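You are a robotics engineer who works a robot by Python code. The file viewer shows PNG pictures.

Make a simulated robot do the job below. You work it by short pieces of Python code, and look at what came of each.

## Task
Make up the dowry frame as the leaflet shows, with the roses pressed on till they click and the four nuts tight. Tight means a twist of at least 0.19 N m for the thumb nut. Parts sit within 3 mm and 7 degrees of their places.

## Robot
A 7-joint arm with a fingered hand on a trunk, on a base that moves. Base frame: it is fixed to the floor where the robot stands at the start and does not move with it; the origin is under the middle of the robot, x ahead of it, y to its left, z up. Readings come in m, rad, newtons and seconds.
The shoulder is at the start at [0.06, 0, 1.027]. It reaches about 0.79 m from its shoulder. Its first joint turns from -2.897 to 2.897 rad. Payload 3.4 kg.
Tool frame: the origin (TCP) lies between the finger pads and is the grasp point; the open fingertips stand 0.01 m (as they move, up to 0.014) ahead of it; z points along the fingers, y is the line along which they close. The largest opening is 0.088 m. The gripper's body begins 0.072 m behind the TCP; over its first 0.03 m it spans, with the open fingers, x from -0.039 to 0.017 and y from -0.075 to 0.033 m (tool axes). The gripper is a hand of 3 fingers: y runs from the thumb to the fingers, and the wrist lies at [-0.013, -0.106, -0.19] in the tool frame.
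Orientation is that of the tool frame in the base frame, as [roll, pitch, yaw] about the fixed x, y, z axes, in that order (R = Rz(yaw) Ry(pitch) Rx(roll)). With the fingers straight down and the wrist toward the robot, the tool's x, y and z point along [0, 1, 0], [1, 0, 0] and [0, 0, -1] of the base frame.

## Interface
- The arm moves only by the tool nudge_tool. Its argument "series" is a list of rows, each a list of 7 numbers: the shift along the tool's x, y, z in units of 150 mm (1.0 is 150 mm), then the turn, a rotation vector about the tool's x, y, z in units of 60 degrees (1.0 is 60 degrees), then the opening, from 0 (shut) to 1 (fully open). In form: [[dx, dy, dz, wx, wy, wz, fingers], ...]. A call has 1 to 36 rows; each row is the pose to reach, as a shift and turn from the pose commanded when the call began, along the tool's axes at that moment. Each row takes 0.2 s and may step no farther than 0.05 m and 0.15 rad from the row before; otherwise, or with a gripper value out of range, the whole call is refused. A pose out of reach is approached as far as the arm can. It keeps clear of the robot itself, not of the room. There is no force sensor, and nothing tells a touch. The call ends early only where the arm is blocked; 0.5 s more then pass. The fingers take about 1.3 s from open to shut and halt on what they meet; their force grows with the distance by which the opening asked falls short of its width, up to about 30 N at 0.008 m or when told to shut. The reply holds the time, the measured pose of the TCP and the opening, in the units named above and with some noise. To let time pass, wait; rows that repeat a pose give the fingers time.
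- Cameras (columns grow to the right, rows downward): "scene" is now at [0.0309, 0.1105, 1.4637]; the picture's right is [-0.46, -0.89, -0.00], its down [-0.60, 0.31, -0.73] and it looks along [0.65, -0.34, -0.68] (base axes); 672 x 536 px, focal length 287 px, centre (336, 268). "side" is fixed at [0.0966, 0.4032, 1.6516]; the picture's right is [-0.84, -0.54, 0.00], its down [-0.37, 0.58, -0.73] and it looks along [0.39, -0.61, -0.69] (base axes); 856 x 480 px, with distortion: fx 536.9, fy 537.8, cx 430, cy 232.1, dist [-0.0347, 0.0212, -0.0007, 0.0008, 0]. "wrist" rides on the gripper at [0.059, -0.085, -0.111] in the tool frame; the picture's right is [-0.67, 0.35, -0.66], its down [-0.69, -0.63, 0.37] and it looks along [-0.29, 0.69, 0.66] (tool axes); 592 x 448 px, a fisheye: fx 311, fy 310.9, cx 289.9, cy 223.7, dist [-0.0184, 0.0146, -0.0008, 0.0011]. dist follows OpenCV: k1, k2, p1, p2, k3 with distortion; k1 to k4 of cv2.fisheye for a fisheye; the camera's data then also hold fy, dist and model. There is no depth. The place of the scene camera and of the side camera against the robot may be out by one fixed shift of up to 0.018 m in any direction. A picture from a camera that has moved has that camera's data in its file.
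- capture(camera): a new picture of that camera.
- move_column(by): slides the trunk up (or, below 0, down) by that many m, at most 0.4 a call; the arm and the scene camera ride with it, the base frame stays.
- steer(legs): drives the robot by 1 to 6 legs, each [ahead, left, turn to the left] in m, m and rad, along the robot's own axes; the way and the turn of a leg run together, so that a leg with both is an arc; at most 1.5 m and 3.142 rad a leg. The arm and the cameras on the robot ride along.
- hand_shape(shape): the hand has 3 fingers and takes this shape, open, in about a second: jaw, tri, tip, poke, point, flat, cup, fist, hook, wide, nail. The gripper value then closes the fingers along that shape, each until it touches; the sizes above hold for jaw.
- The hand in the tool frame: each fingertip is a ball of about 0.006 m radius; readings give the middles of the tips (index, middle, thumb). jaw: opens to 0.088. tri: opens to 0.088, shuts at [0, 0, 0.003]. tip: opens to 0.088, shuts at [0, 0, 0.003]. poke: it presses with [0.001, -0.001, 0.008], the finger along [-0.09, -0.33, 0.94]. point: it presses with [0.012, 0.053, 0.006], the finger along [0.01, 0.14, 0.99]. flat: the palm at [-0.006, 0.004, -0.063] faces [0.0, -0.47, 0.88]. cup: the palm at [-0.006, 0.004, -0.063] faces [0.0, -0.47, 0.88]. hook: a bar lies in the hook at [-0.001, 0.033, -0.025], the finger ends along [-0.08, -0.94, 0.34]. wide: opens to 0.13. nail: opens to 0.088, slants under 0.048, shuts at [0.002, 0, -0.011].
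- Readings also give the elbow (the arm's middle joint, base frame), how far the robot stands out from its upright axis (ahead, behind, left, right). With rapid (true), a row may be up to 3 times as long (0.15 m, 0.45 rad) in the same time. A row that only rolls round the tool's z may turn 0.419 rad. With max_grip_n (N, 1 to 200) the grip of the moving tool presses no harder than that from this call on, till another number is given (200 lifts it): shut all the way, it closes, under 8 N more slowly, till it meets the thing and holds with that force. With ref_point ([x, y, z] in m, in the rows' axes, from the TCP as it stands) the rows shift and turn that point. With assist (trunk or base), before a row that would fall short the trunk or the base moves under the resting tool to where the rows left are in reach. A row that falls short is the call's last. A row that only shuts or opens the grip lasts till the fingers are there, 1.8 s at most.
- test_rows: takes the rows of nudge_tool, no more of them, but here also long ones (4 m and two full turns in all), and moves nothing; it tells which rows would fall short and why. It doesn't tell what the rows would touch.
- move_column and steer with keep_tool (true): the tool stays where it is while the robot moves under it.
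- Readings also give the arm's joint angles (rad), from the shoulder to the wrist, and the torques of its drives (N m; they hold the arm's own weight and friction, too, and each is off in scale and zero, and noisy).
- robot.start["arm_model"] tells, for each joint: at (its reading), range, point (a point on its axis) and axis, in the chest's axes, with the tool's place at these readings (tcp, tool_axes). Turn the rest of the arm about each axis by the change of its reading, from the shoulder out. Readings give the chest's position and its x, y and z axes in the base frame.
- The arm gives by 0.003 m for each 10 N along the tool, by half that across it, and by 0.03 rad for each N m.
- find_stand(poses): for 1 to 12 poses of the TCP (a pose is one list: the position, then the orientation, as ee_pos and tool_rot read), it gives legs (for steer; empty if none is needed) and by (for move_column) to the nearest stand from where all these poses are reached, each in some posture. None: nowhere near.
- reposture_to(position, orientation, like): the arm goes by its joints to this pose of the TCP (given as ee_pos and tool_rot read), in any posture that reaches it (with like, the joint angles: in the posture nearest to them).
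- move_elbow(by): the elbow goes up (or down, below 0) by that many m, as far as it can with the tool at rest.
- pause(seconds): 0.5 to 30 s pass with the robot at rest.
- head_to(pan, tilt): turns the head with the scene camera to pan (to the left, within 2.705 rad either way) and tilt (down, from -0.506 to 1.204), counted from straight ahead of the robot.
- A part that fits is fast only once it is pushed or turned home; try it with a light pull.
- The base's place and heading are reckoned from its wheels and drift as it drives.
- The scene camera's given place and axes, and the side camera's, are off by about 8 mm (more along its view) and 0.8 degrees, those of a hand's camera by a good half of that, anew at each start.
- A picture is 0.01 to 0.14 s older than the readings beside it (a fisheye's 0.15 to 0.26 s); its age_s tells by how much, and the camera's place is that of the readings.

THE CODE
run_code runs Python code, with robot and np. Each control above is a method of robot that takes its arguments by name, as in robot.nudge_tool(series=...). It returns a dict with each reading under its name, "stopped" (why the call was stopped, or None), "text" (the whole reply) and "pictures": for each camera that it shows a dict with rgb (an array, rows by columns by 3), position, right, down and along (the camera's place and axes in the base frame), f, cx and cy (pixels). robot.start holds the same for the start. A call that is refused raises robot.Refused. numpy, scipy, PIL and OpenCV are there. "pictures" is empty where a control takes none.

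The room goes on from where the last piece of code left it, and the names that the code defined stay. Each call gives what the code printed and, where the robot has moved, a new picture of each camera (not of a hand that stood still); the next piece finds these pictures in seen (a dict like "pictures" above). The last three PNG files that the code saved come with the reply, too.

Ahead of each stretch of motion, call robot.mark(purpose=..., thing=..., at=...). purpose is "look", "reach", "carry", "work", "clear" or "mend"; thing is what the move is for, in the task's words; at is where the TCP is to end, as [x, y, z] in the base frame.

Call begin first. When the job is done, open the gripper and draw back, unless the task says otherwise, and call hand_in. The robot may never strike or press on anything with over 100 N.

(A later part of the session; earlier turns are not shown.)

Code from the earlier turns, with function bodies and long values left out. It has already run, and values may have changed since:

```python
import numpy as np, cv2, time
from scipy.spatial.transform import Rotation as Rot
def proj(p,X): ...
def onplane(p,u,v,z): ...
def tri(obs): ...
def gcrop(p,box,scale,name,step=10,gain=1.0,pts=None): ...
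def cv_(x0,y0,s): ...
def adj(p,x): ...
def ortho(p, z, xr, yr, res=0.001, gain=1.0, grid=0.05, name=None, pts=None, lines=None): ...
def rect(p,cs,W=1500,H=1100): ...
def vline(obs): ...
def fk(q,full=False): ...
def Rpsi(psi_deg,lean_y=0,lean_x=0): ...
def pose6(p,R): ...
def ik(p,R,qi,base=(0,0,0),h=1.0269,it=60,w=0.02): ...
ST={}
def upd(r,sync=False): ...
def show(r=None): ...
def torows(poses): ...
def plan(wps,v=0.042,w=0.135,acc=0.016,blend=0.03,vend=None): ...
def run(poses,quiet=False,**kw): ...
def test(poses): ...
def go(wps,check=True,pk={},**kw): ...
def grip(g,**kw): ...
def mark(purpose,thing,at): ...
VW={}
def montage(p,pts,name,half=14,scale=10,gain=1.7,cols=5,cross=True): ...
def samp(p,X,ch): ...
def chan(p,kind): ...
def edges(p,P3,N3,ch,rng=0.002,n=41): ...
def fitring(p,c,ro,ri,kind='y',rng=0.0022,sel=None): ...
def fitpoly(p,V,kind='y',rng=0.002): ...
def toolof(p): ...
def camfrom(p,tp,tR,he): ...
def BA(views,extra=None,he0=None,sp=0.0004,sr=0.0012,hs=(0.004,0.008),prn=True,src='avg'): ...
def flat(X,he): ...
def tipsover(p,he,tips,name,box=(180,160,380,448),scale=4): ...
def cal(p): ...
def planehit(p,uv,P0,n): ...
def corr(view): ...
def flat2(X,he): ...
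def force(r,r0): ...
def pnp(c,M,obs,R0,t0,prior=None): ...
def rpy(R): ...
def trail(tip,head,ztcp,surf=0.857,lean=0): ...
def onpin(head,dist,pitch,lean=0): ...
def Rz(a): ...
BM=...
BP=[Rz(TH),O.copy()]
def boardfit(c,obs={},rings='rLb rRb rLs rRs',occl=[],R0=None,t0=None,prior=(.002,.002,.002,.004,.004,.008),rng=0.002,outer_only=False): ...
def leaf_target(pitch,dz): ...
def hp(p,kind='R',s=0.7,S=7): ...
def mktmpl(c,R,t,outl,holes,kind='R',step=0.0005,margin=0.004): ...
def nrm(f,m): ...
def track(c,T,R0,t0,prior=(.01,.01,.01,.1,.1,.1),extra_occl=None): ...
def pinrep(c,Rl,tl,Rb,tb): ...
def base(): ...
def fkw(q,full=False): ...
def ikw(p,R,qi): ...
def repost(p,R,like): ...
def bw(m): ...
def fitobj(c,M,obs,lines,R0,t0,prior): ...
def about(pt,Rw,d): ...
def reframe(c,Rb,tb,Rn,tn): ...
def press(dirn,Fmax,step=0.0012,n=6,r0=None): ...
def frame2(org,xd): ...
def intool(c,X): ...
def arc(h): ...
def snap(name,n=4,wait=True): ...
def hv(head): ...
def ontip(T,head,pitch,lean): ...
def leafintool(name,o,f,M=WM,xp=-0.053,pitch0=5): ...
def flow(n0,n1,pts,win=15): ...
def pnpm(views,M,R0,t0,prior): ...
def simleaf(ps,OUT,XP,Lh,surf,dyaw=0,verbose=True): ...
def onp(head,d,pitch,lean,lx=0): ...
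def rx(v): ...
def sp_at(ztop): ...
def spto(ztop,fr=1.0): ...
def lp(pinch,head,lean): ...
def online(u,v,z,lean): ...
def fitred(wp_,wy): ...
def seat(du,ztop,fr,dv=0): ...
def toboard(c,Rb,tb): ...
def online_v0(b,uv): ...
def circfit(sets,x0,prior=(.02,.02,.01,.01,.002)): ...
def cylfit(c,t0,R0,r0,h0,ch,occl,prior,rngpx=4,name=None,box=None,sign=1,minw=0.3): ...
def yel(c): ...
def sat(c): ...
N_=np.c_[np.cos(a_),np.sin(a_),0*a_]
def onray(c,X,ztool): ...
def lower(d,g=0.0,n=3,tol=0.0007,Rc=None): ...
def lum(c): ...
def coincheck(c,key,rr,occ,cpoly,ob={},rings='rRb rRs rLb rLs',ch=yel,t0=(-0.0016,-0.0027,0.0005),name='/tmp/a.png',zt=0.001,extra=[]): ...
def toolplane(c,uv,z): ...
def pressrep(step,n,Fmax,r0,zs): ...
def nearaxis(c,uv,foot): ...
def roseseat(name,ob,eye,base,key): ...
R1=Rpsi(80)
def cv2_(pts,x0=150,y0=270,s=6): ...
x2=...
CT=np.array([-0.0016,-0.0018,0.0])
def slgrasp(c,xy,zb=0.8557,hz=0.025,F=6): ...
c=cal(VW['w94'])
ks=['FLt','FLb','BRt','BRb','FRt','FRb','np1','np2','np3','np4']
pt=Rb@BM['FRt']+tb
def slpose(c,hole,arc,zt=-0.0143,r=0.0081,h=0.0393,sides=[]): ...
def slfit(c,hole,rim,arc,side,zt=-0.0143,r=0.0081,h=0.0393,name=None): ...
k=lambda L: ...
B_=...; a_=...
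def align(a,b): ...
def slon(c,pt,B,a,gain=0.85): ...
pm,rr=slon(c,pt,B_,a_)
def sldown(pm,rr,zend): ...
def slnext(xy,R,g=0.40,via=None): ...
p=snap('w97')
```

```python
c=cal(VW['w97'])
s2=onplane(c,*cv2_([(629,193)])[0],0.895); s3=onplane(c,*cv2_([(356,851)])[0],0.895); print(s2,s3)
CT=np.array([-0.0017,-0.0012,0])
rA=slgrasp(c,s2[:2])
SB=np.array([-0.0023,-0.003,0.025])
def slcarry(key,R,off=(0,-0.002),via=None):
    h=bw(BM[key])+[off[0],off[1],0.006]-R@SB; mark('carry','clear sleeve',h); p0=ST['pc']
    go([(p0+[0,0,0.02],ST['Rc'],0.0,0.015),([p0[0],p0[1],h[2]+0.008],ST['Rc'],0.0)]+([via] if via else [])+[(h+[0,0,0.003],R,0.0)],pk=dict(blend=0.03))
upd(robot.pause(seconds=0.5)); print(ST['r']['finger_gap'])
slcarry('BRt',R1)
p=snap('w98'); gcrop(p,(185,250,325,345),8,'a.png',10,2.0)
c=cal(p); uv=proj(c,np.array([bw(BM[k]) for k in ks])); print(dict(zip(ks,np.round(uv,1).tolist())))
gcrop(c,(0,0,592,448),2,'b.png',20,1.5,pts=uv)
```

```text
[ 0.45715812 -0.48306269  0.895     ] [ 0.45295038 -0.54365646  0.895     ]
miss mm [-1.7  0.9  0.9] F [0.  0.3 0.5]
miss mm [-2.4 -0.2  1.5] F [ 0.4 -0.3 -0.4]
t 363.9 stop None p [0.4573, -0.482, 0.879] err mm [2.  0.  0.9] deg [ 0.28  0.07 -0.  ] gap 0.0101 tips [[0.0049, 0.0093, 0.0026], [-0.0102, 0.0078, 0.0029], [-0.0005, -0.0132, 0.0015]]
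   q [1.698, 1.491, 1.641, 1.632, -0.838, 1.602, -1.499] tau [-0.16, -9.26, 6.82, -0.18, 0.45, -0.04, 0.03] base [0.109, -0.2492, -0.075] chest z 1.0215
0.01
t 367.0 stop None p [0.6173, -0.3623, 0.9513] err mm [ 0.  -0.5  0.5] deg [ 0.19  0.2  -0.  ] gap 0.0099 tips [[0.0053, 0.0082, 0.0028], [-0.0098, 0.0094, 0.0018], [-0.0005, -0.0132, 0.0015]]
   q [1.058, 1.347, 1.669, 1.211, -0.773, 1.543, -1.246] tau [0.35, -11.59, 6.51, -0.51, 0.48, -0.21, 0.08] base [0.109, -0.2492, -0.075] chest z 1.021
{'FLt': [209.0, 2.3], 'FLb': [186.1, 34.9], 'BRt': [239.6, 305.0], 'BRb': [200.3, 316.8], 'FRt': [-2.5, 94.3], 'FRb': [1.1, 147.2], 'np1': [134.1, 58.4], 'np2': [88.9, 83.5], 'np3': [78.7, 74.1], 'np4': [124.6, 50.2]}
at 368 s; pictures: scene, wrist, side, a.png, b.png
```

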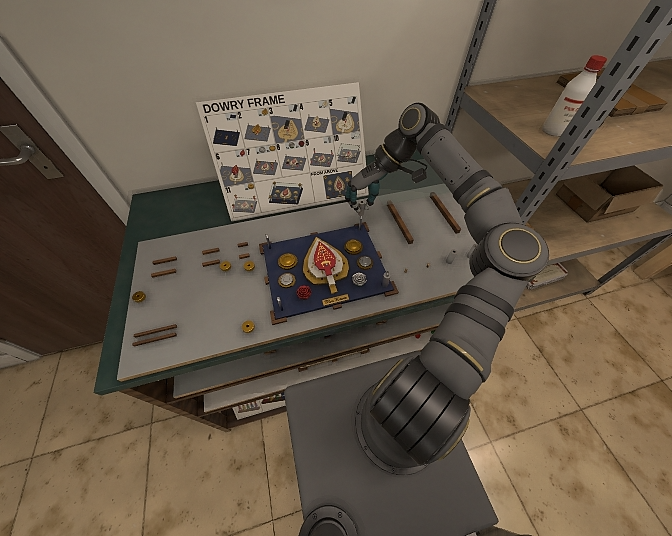

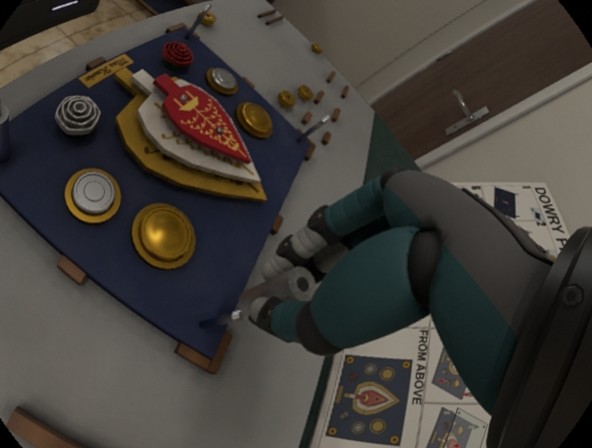

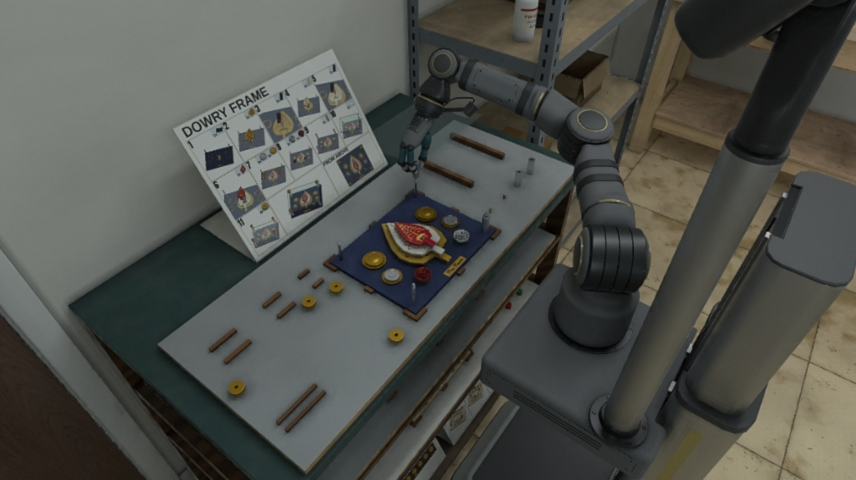

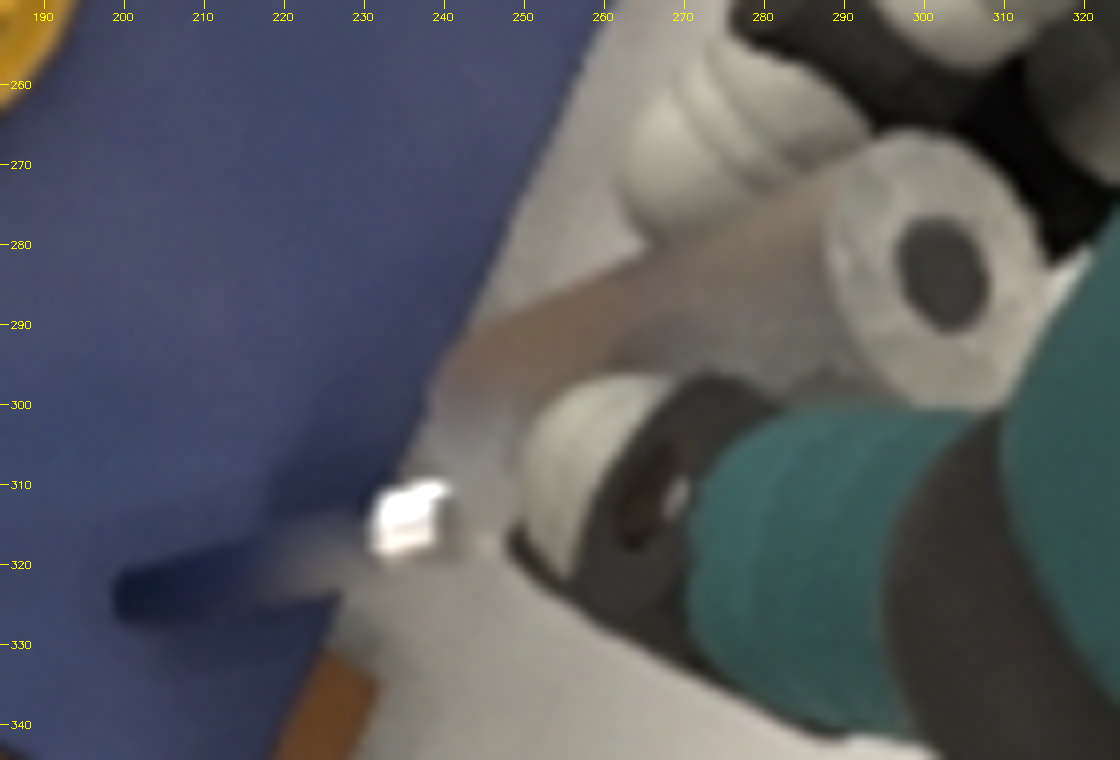

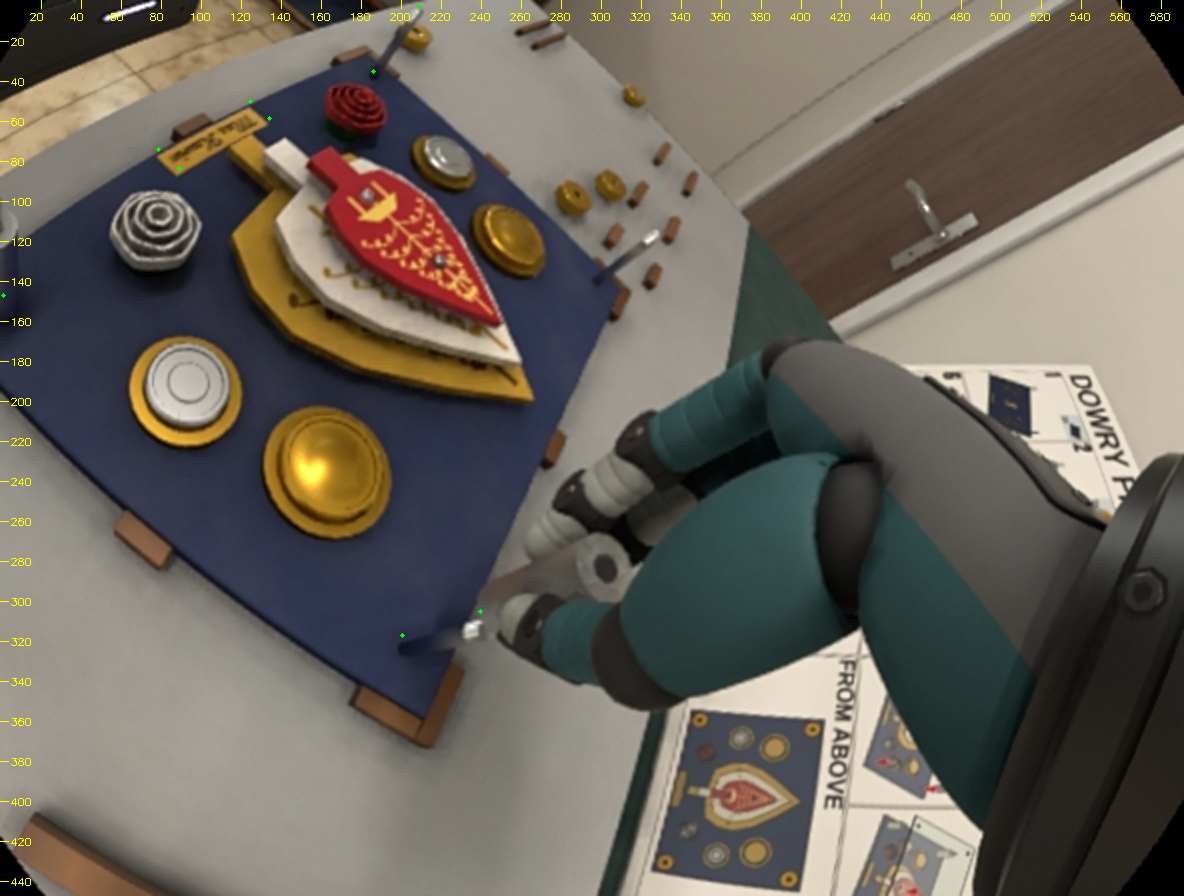

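```python
ob=dict(np1=(133.8,61.8),np2=(88.8,86.8),np3=(77.8,77.8),np4=(123.8,53.3),BLt=(328.3,116.3),BLb=(298.8,139.8),BRb=(202.2,323.6),FLb=(186.8,37.3))
Rb,tb=boardfit(c,ob,'rRs rRb rLb rLs',[],outer_only=True)
pt=Rb@BM['BRt']+tb; print('post top',np.round(pt,4),proj(c,pt),'in tool',np.round(intool(c,pt)*1e3,1))
k=lambda L:cv2_(L,185,250,8)
T_,B_,a_=slfit(c,k([(943,274)])[0],k([(912,128),(828,228),(1020,205),(855,335)]),k([(428,410),(440,368),(470,333)]),k([(520,308),(600,272),(700,230),(800,183)]),zt=-0.0158,name='a.png')
pp=np.array([Rb@(BM['BRt']*[1,1,f])+tb+n*0.0027 for f in (0,1) for n in N_[::6]])
gcrop(c,(185,290,265,345),13,'b.png',10,2.0,pts=proj(c,pp))
```

```text
board shift [ 2.4 -3.3 -0.6  1.2 -0.2 -3.4] edge pts 192 med px 0.24 {'np1': [0.0, -0.4], 'np2': [-0.6, 0.5], 'np3': [0.1, -0.1], 'np4': [0.5, -0.2], 'BLt': [-0.6, -0.5], 'BLb': [-1.9, -0.5], 'BRb': [-1.9, -0.8], 'FLb': [-0.5, -0.0]}
post top [ 0.621  -0.3668  0.9161] [239.62836411 312.54768795] in tool [-4.2 -4.8 35.3]
top [ -1.4  -1.2 -15.9] bottom [-2.6 -2.8 23.3] tilt deg [-1.7 -2.3] res [ 0.09 -0.05  0.28  0.09  0.14 -0.03  0.07  0.01  0.01  0.07 -0.   -0.27
 -0.28 -0.15 -0.2  -0.06]
at 368 s; pictures: a.png, b.png
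```

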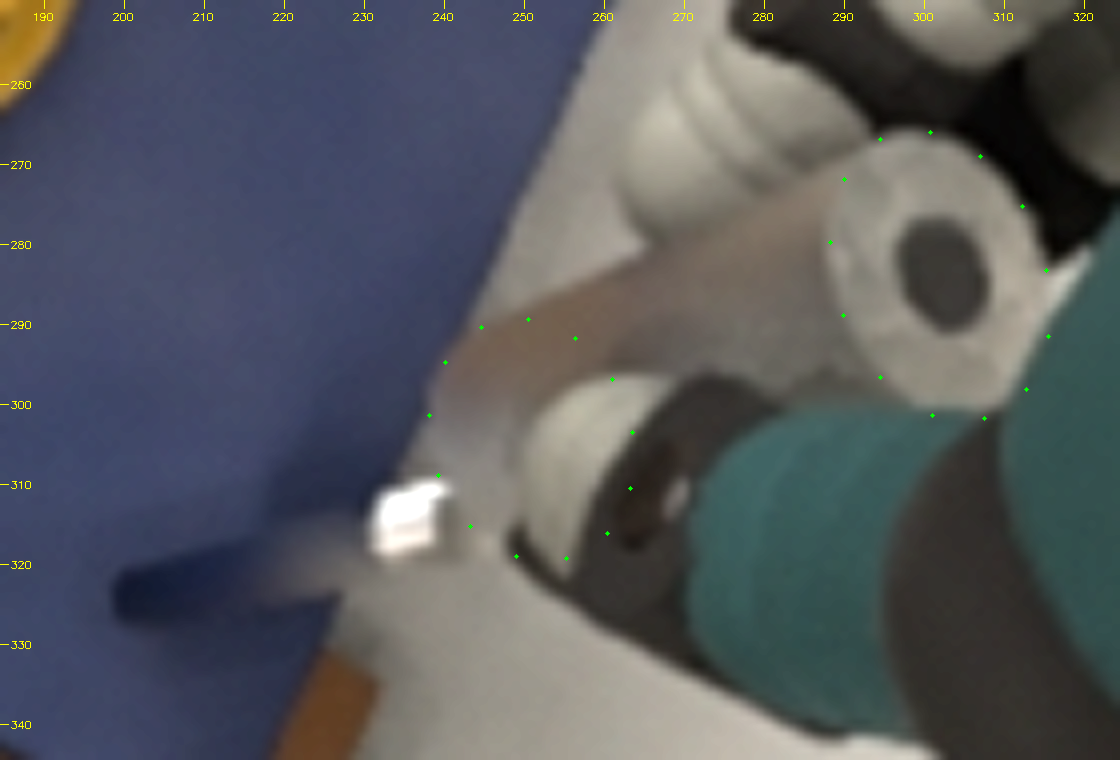

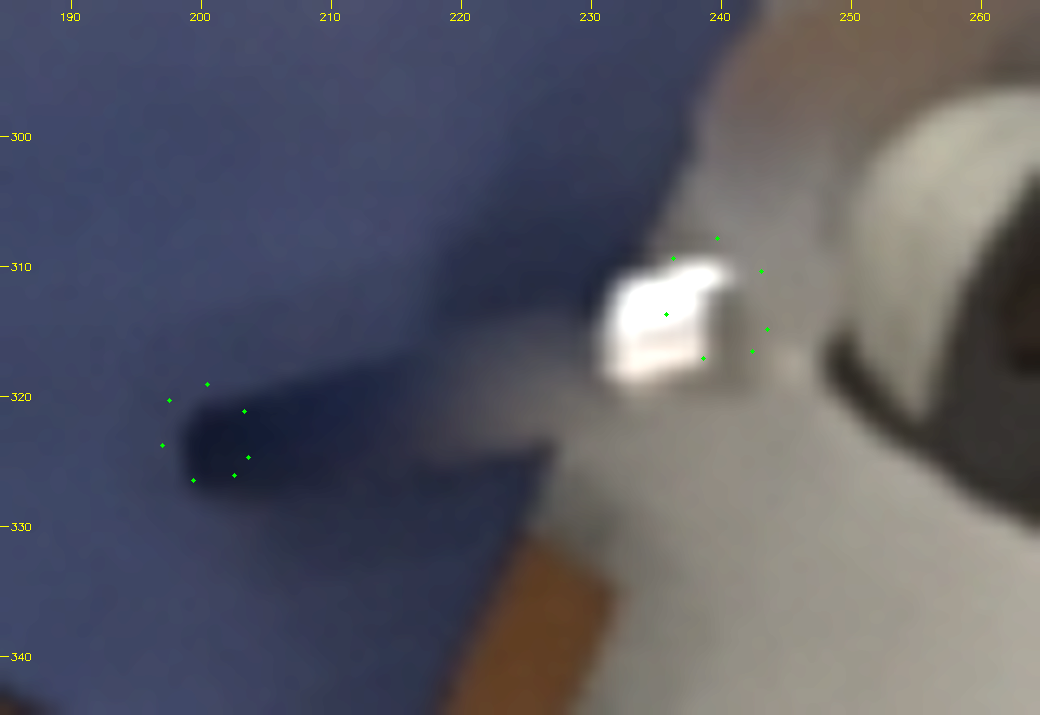

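```python
pt2=onplane(c,240.5,313.3,pt[2]); print(np.round((pt2-pt)*1e3,1))
pm,rr=slon(c,pt2,B_,a_)
p=snap('w99'); gcrop(p,(185,250,325,345),8,'a.png',10,2.0)
print(np.round((ST['p']-pm)*1e3,1),np.round(force(ST['r'],rr),1))
```

```text
[ 0.7 -0.1  0. ]
d [  2.4  -3.1 -10.4]
miss [-1.9  1.  -1.1] [-0.2 -0.4  0.6]
miss [ 0.2  0.1 -0.6] [ 0.3 -0.2 -0.3]
down 5.9 xy [-1.2  0.8] F [ 0.1 -0.4  1.3]
[-1.3  0.9 -5.4] [0.6 0.1 0.3]
at 370 s; pictures: scene, wrist, side, a.png
```

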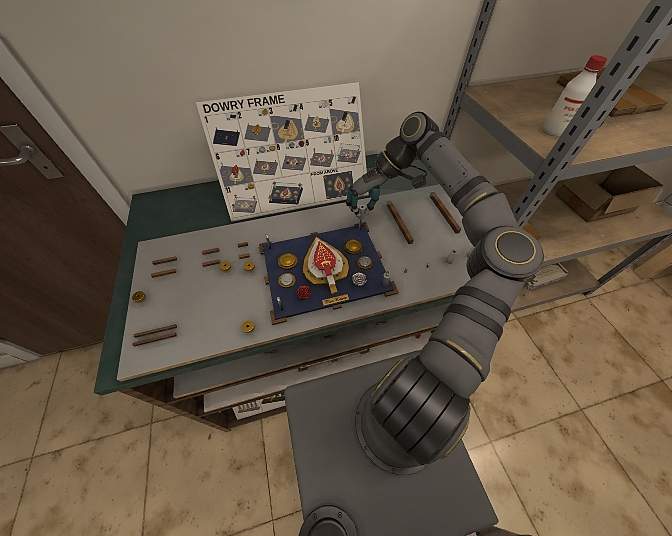

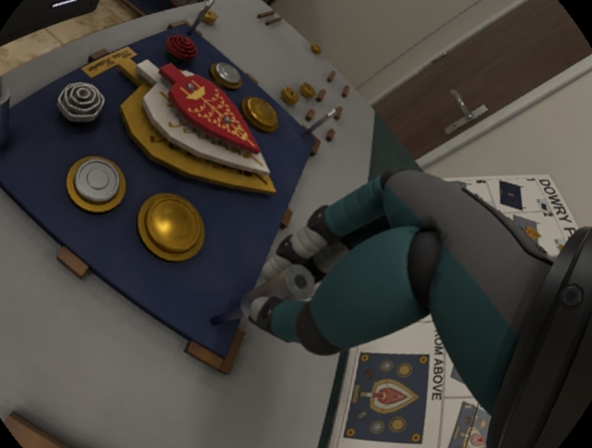

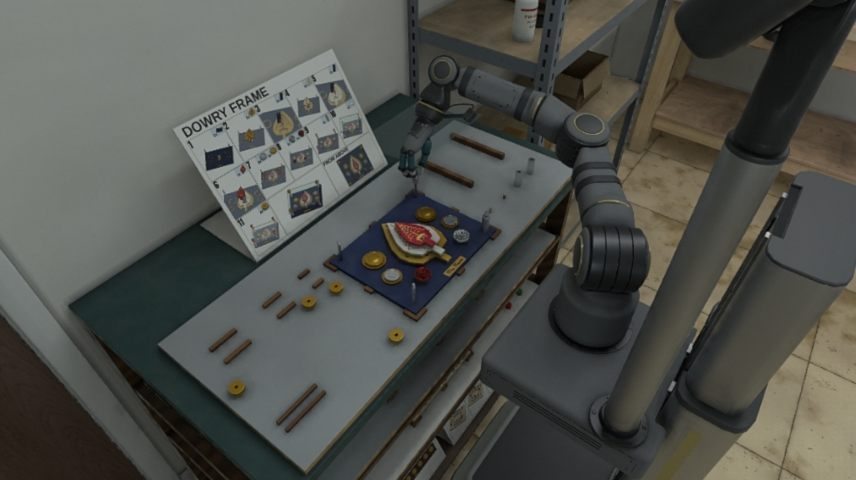

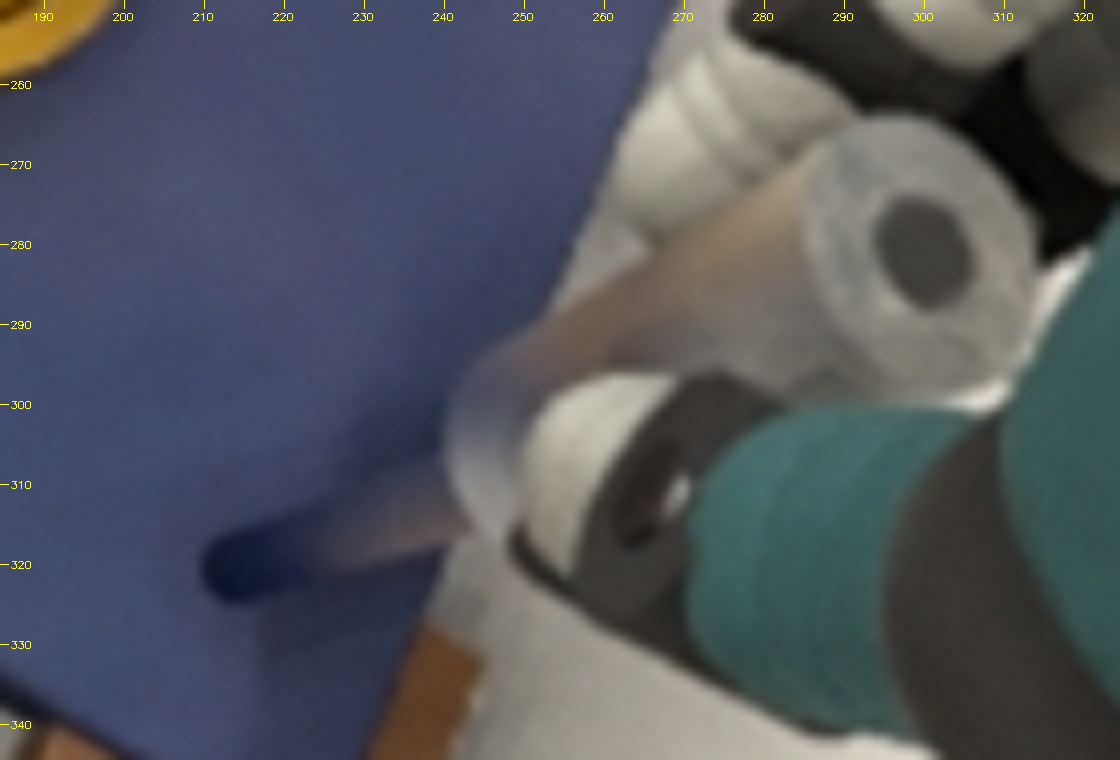

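```python
def sldown(pm,rr,zend,k=1.0):
    e=pm-ST['p']; dz=zend-ST['p'][2]; p0=ST['pc'].copy()
    fr=[0.05,0.2,0.42,0.64,0.83,0.95,1.0]
    run([(p0+np.r_[e[:2]*k,dz*f],ST['Rc'],0.0) for f in fr],quiet=True); print('z miss',np.round((ST['p'][2]-zend)*1e3,1),'xy',np.round((ST['p']-pm)[:2]*1e3,1),'F',np.round(force(ST['r'],rr),1))
sldown(pm+[0.0004,-0.0003,0],rr,pm[2]-0.0015-0.0508+0.0005)
p=snap('w100'); gcrop(p,(185,220,345,345),7,'a.png',10,2.0)
```

```text
z miss -0.5 xy [0.2 0.7] F [1.  0.2 1.3]
at 373 s; pictures: scene, wrist, side, a.png
```

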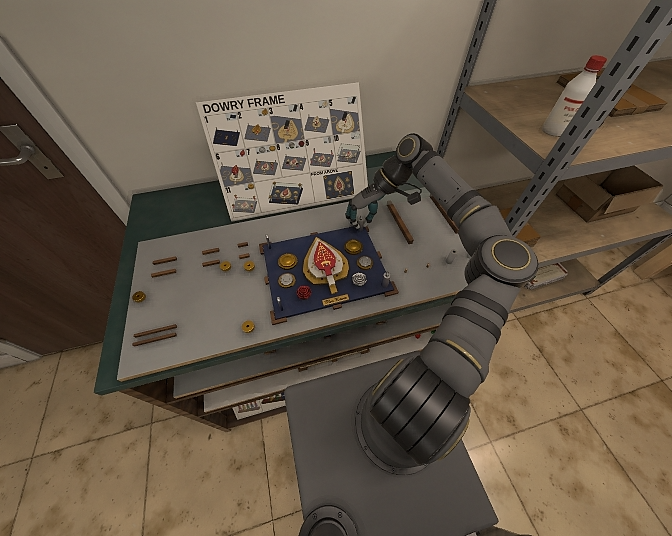

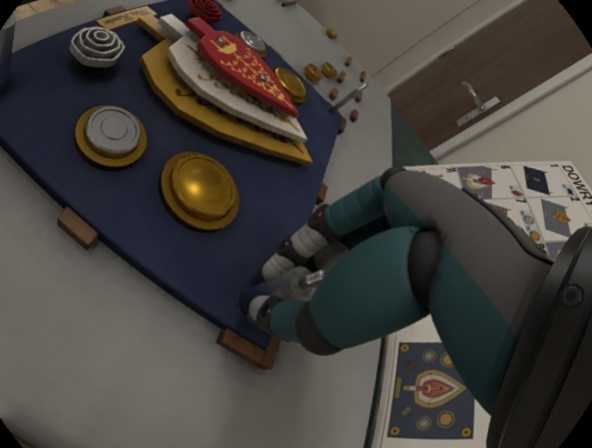

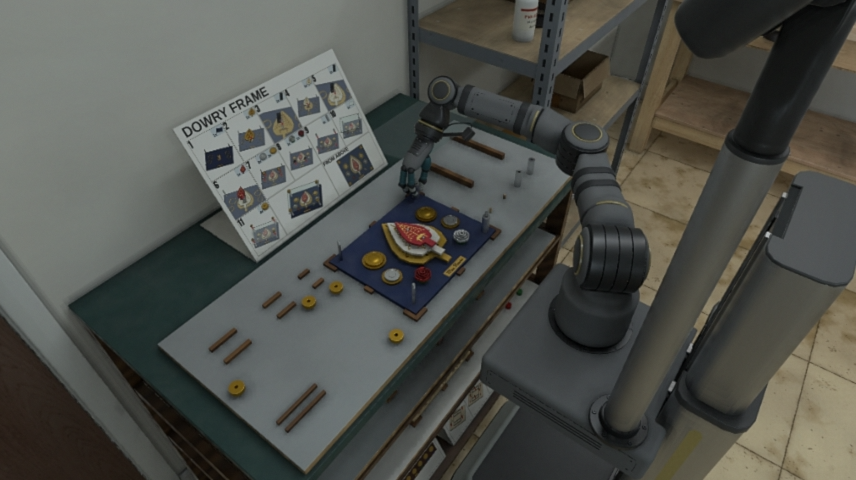

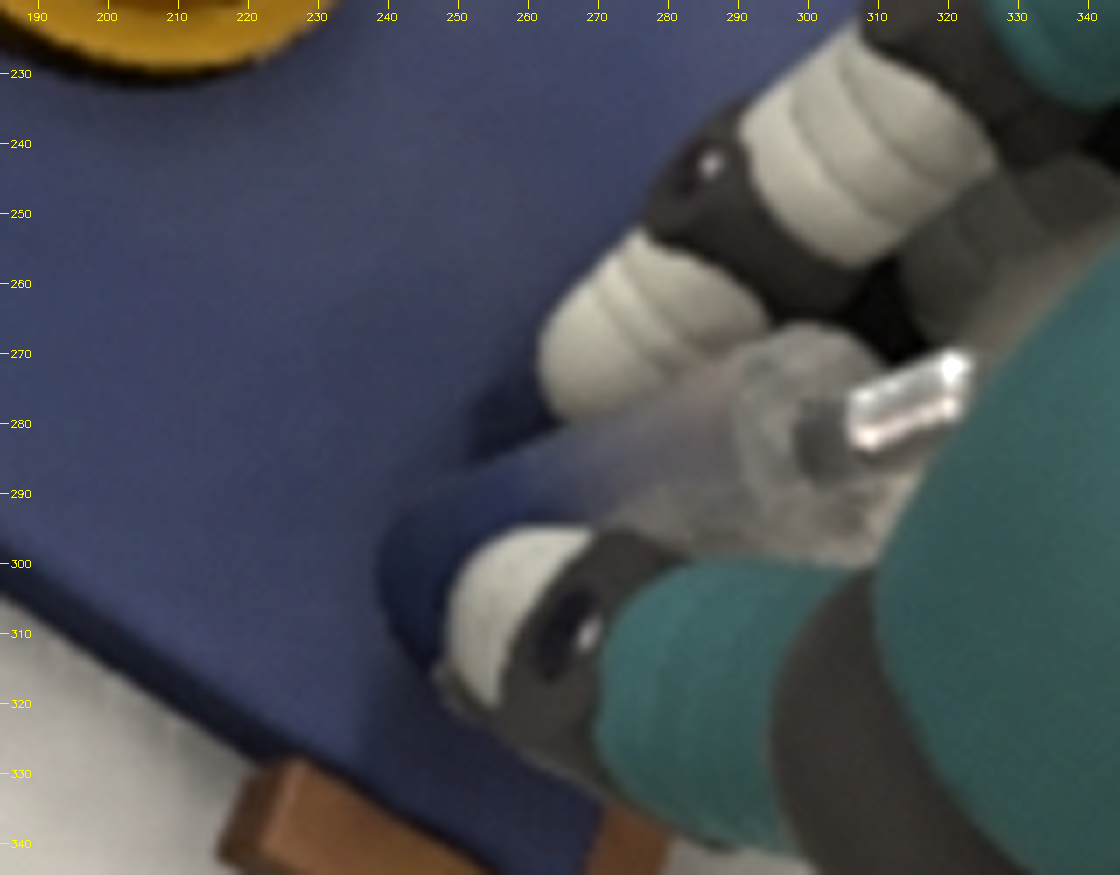

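```python
R2=Rpsi(58)
slnext(s3[:2]+[0.0005,0],R2)
print(ST['r']['elbow'])
p=snap('w101'); gcrop(p,(130,250,300,448),5,'a.png',10,1.3)
```

```text
t 376.6 stop None p [0.4528, -0.5417, 0.9133] err mm [0.2 0.  0.8] deg [ 0.06  0.03 -0.18] gap 0.0345 tips [[0.0051, 0.0231, 0.0036], [-0.0091, 0.023, 0.0021], [0.0001, -0.0238, 0.0014]]
   q [1.792, 1.419, 1.676, 1.531, -0.798, 1.517, -1.311] tau [-0.05, -9.48, 6.45, -0.3, 0.36, -0.18, 0.03] base [0.109, -0.2491, -0.075] chest z 1.0211
[0.1233, -0.5092, 1.0641]
at 377 s; pictures: scene, wrist, side, a.png
```

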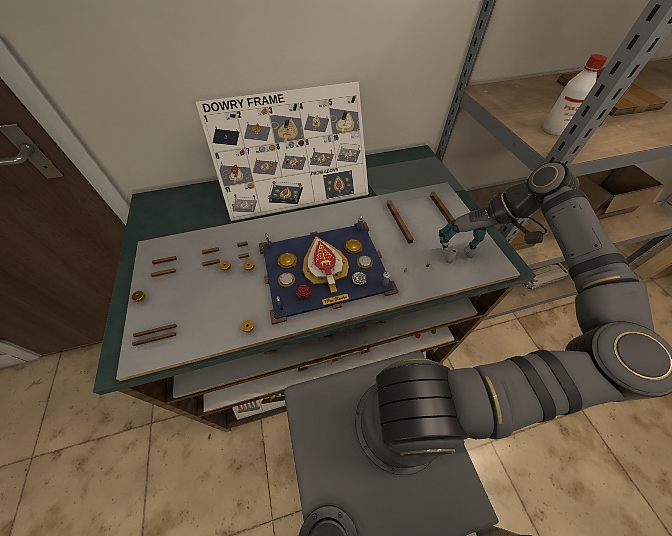

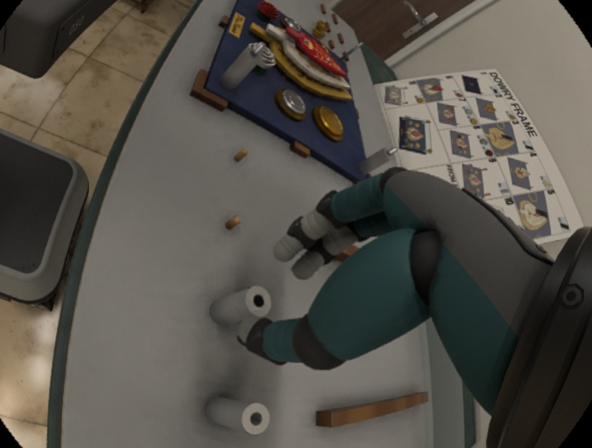

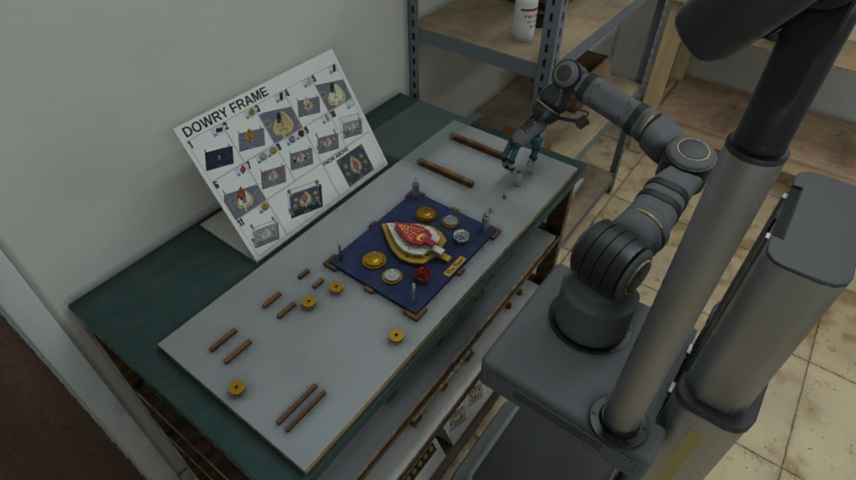

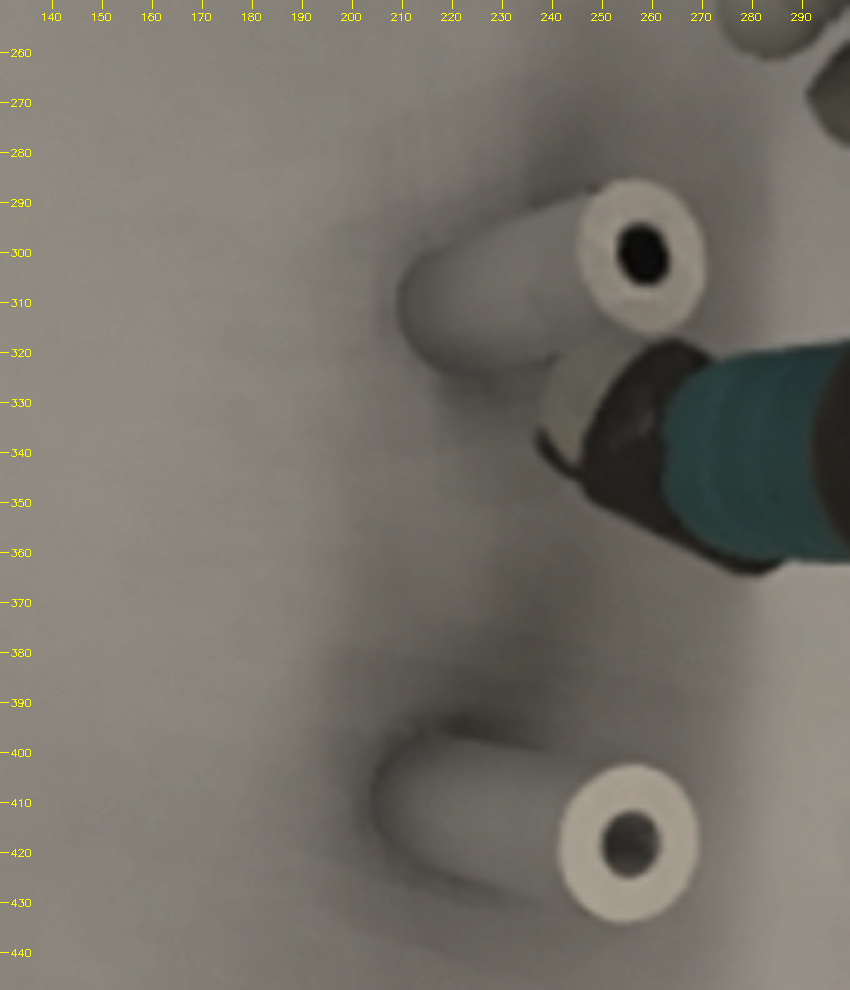

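```python
c=cal(VW['w101'])
s3=onplane(c,*cv2_([(643,255)],130,250,5)[0],0.895); s4=onplane(c,*cv2_([(630,844)],130,250,5)[0],0.895); print(s3,s4)
rA=slgrasp(c,s3[:2]); zg=ST['p'][2]
upd(robot.pause(seconds=0.5)); print(ST['r']['finger_gap'])
slcarry('BLt',R2,off=(0.001,-0.002))
p=snap('w102'); gcrop(p,(185,250,325,345),8,'a.png',10,2.0)
c=cal(p); ks=['FLt','FLb','BLt','BLb','BRt','FRt','np1','np2','np3','np4','pBt','pFt']; uv=proj(c,np.array([bw(BM[k]) for k in ks])); print(dict(zip(ks,np.round(uv,1).tolist())))
gcrop(c,(0,0,592,448),2,'b.png',20,1.5,pts=uv)
```

```text
[ 0.45145293 -0.54361227  0.895     ] [ 0.44734529 -0.60369777  0.895     ]
miss mm [-2.7  0.8  0.3] F [-0.4 -0.3  0.5]
miss mm [-0.6  0.1 -0.4] F [-0.  -0.1 -0.1]
t 380.6 stop None p [0.4509, -0.5419, 0.8816] err mm [-0.3 -0.2  1.6] deg [-0.08  0.05 -0.12] gap 0.0099 tips [[0.0044, 0.0088, 0.003], [-0.0096, 0.0097, 0.0032], [0.0003, -0.0122, 0.0026]]
   q [1.801, 1.471, 1.634, 1.555, -0.846, 1.477, -1.335] tau [0.16, -9.8, 6.76, -0.57, 0.24, -0.12, 0.01] base [0.109, -0.2491, -0.075] chest z 1.02
0.0098
t 385.3 stop None p [0.6378, -0.1174, 0.9488] err mm [ 1.7  0.9 -2. ] deg [-0.1   0.13 -0.12] gap 0.0097 tips [[0.0044, 0.0088, 0.003], [-0.0087, 0.0102, 0.0035], [0.0009, -0.012, 0.0024]]
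   q [0.782, 1.044, 1.51, 1.63, -0.833, 0.874, -0.361] tau [0.29, -9.08, 6.67, -2.35, 0.26, -0.37, -0.01] base [0.109, -0.2492, -0.075] chest z 1.0193
{'FLt': [-96.6, 191.7], 'FLb': [-65.3, 232.0], 'BLt': [236.6, 304.2], 'BLb': [197.5, 315.9], 'BRt': [239.8, 668.0], 'FRt': [-132.7, 730.9], 'np1': [-107.7, 392.3], 'np2': [-112.8, 500.2], 'np3': [-136.4, 492.7], 'np4': [-128.9, 383.5], 'pBt': [84.1, 515.2], 'pFt': [-0.5, 505.7]}
at 386 s; pictures: scene, wrist, side, a.png, b.png
```

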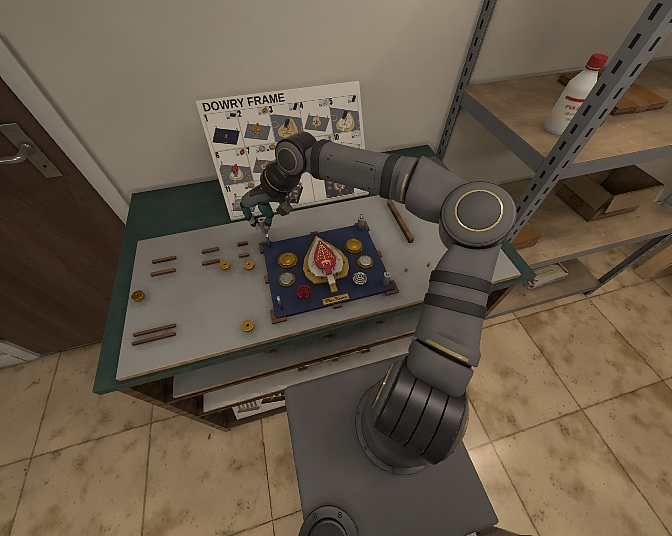

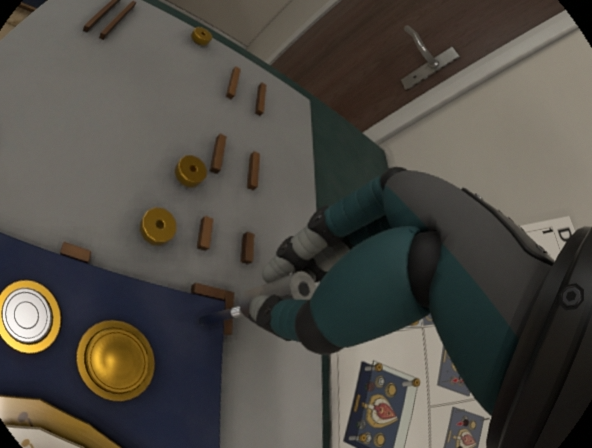

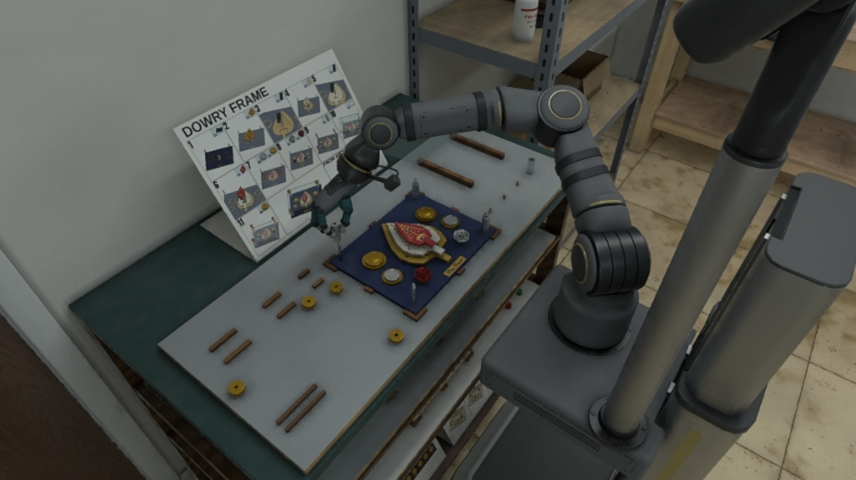

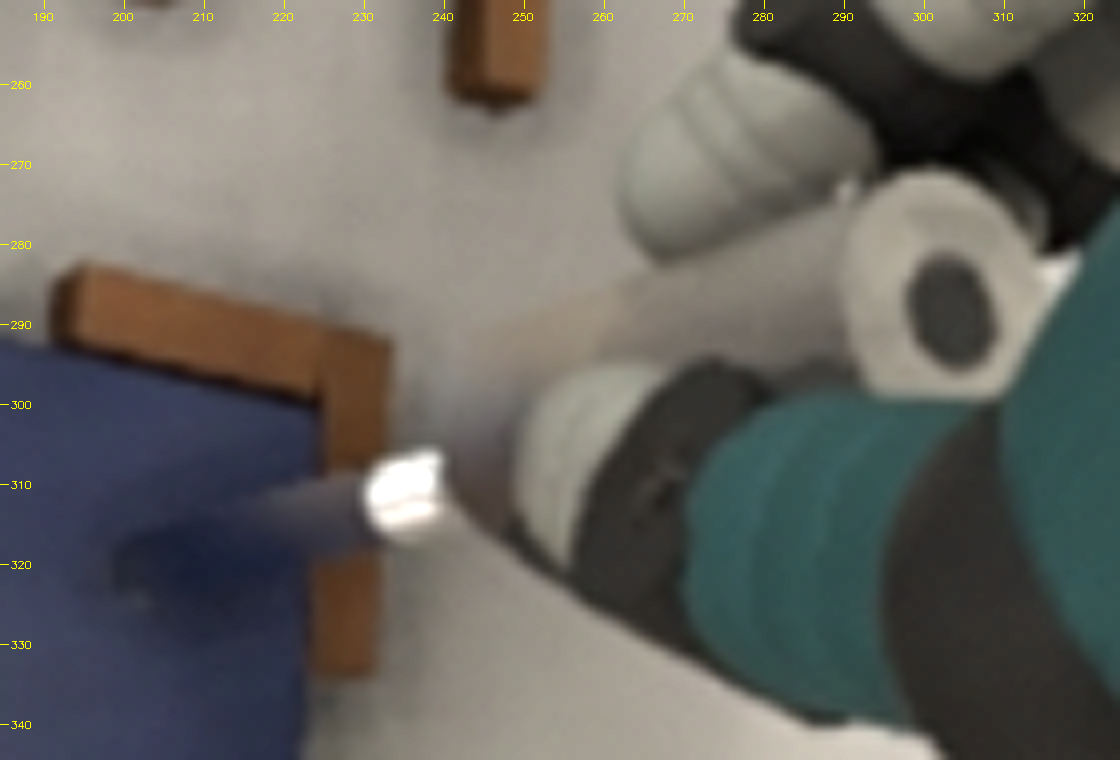

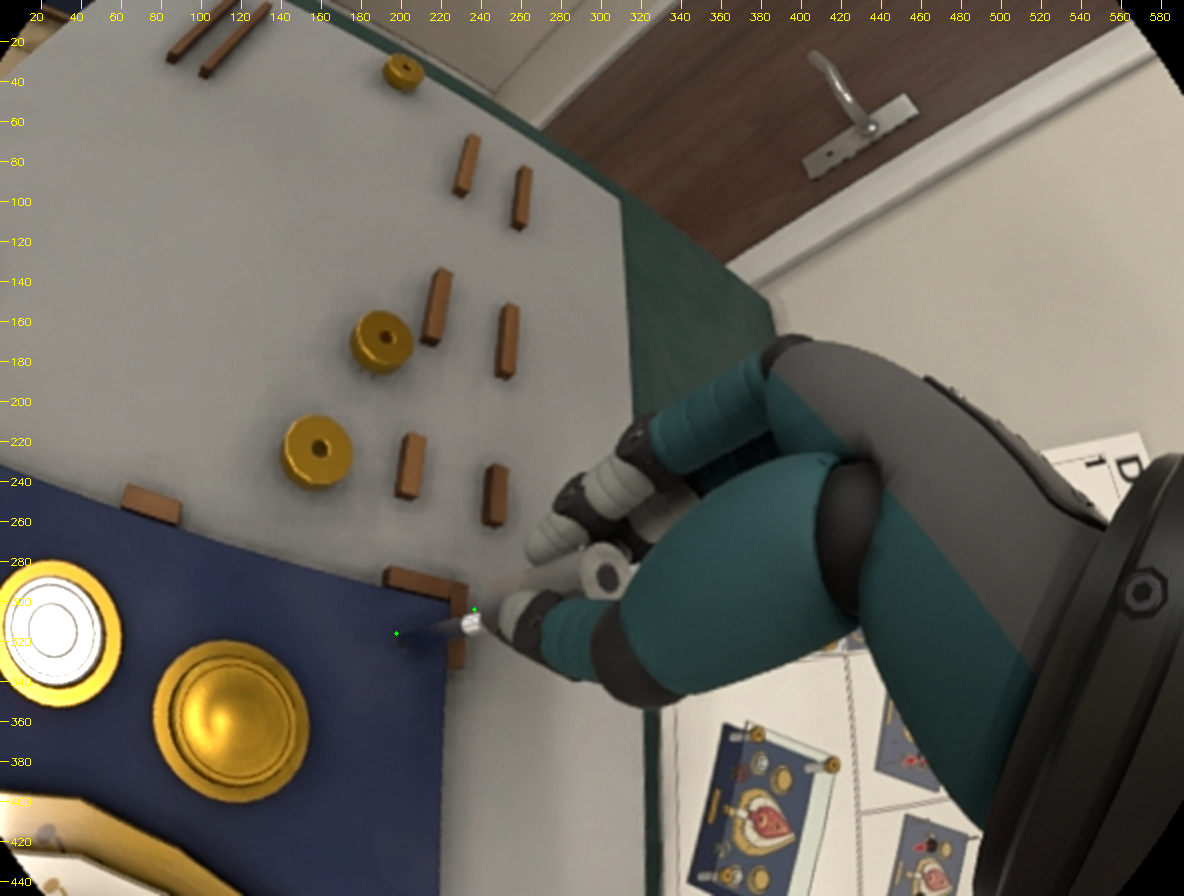

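```python
def hicrop(p,box,scale,name,pts=None,lo=2,hi=98):
    x0,y0,x1,y1=box; im=p['rgb'].astype(float); sub=im[y0:y1,x0:x1]; a,b=np.percentile(sub,lo),np.percentile(sub,hi)
    q=dict(p); q['rgb']=np.clip((im-a)/(b-a)*255,0,255).astype(np.uint8); gcrop(q,box,scale,name,10,1.0,pts)
Rb,tb=boardfit(c,dict(BLb=(201.5,320.3),BLt=(240,310.3)),'rLb rLs',[],outer_only=True,t0=BP[1]+[0.002,-0.002,0])
pt=Rb@BM['BLt']+tb; print('post top',np.round(pt,4),proj(c,pt),'in tool',np.round(intool(c,pt)*1e3,1))
pp=np.array([Rb@(BM['BLt']*[1,1,f])+tb+n*0.0027 for f in (0,1) for n in N_[::6]])
gcrop(c,(185,280,265,345),13,'b.png',10,2.0,pts=proj(c,pp))
hicrop(c,(225,262,320,325),12,'a.png',lo=35,hi=85)
```

```text
board shift [-0.4 -0.6 -1.3 14.4  0.5  0.8] edge pts 84 med px 0.14 {'BLb': [-1.8, -0.7], 'BLt': [-0.6, -0.1]}
post top [ 0.637  -0.1233  0.9172] [239.36988436 310.2214583 ] in tool [-2.4 -5.  33. ]
at 386 s; pictures: b.png, a.png
```

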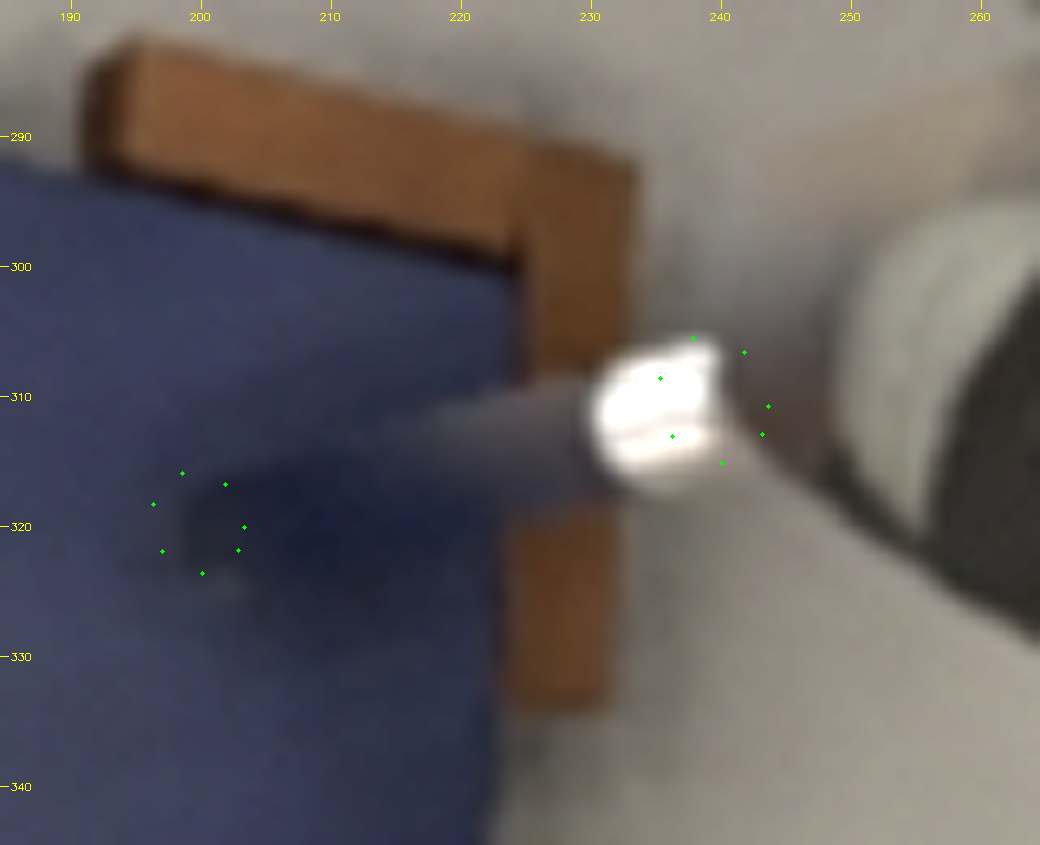

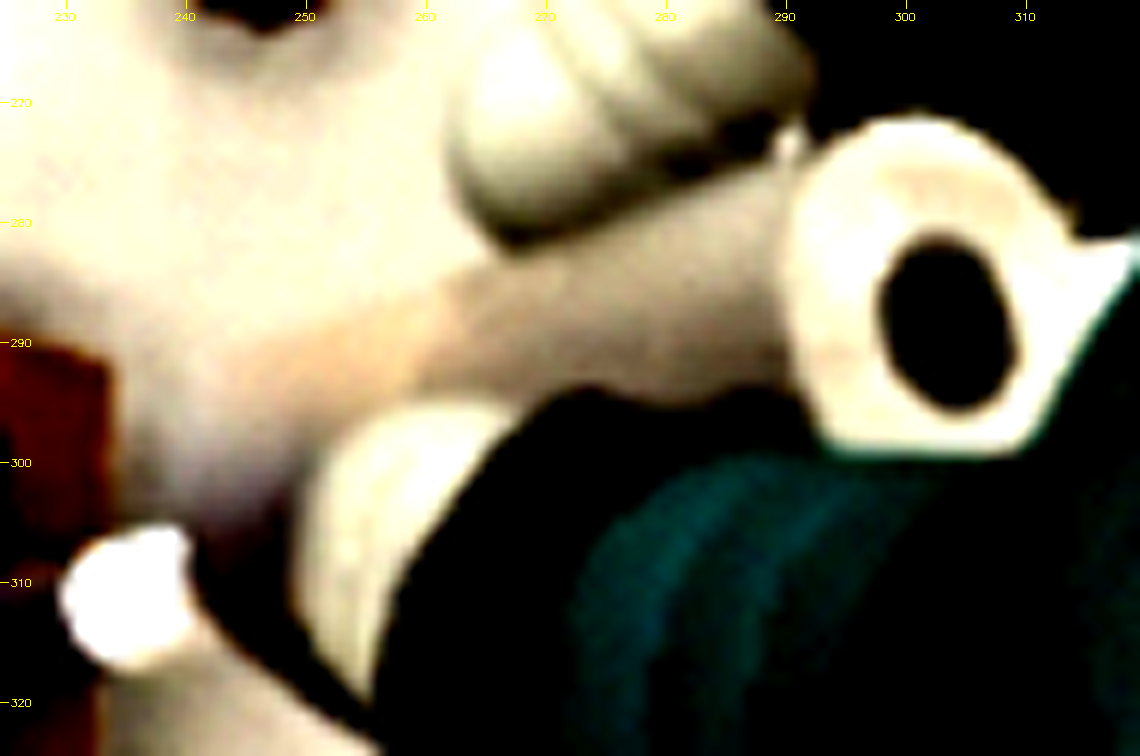

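```python
k=lambda L:cv2_(L,225,262,12)
T_,B_,a_=slfit(c,k([(948,322)])[0],k([(915,115),(782,280),(1040,185)]),k([(200,600),(245,650),(160,480)]),k([(750,170),(600,232),(480,268),(380,300),(300,328)]),zt=-0.0137,name='a.png')
pt2=onplane(c,240.4,310.5,0.917); print(np.round(intool(c,pt2)*1e3,1))
```

```text
top [ -4.3  -1.  -13.8] bottom [-3.5 -1.5 25.5] tilt deg [ 1.1 -0.6] res [ 0.15  0.14 -0.03  0.15  0.24 -0.09 -0.26  0.47 -0.16 -0.43 -0.17 -0.02
 -0.01  0.09 -0.06 -0.04]
[-3.1 -4.6 33.2]
at 386 s; pictures: a.png
```

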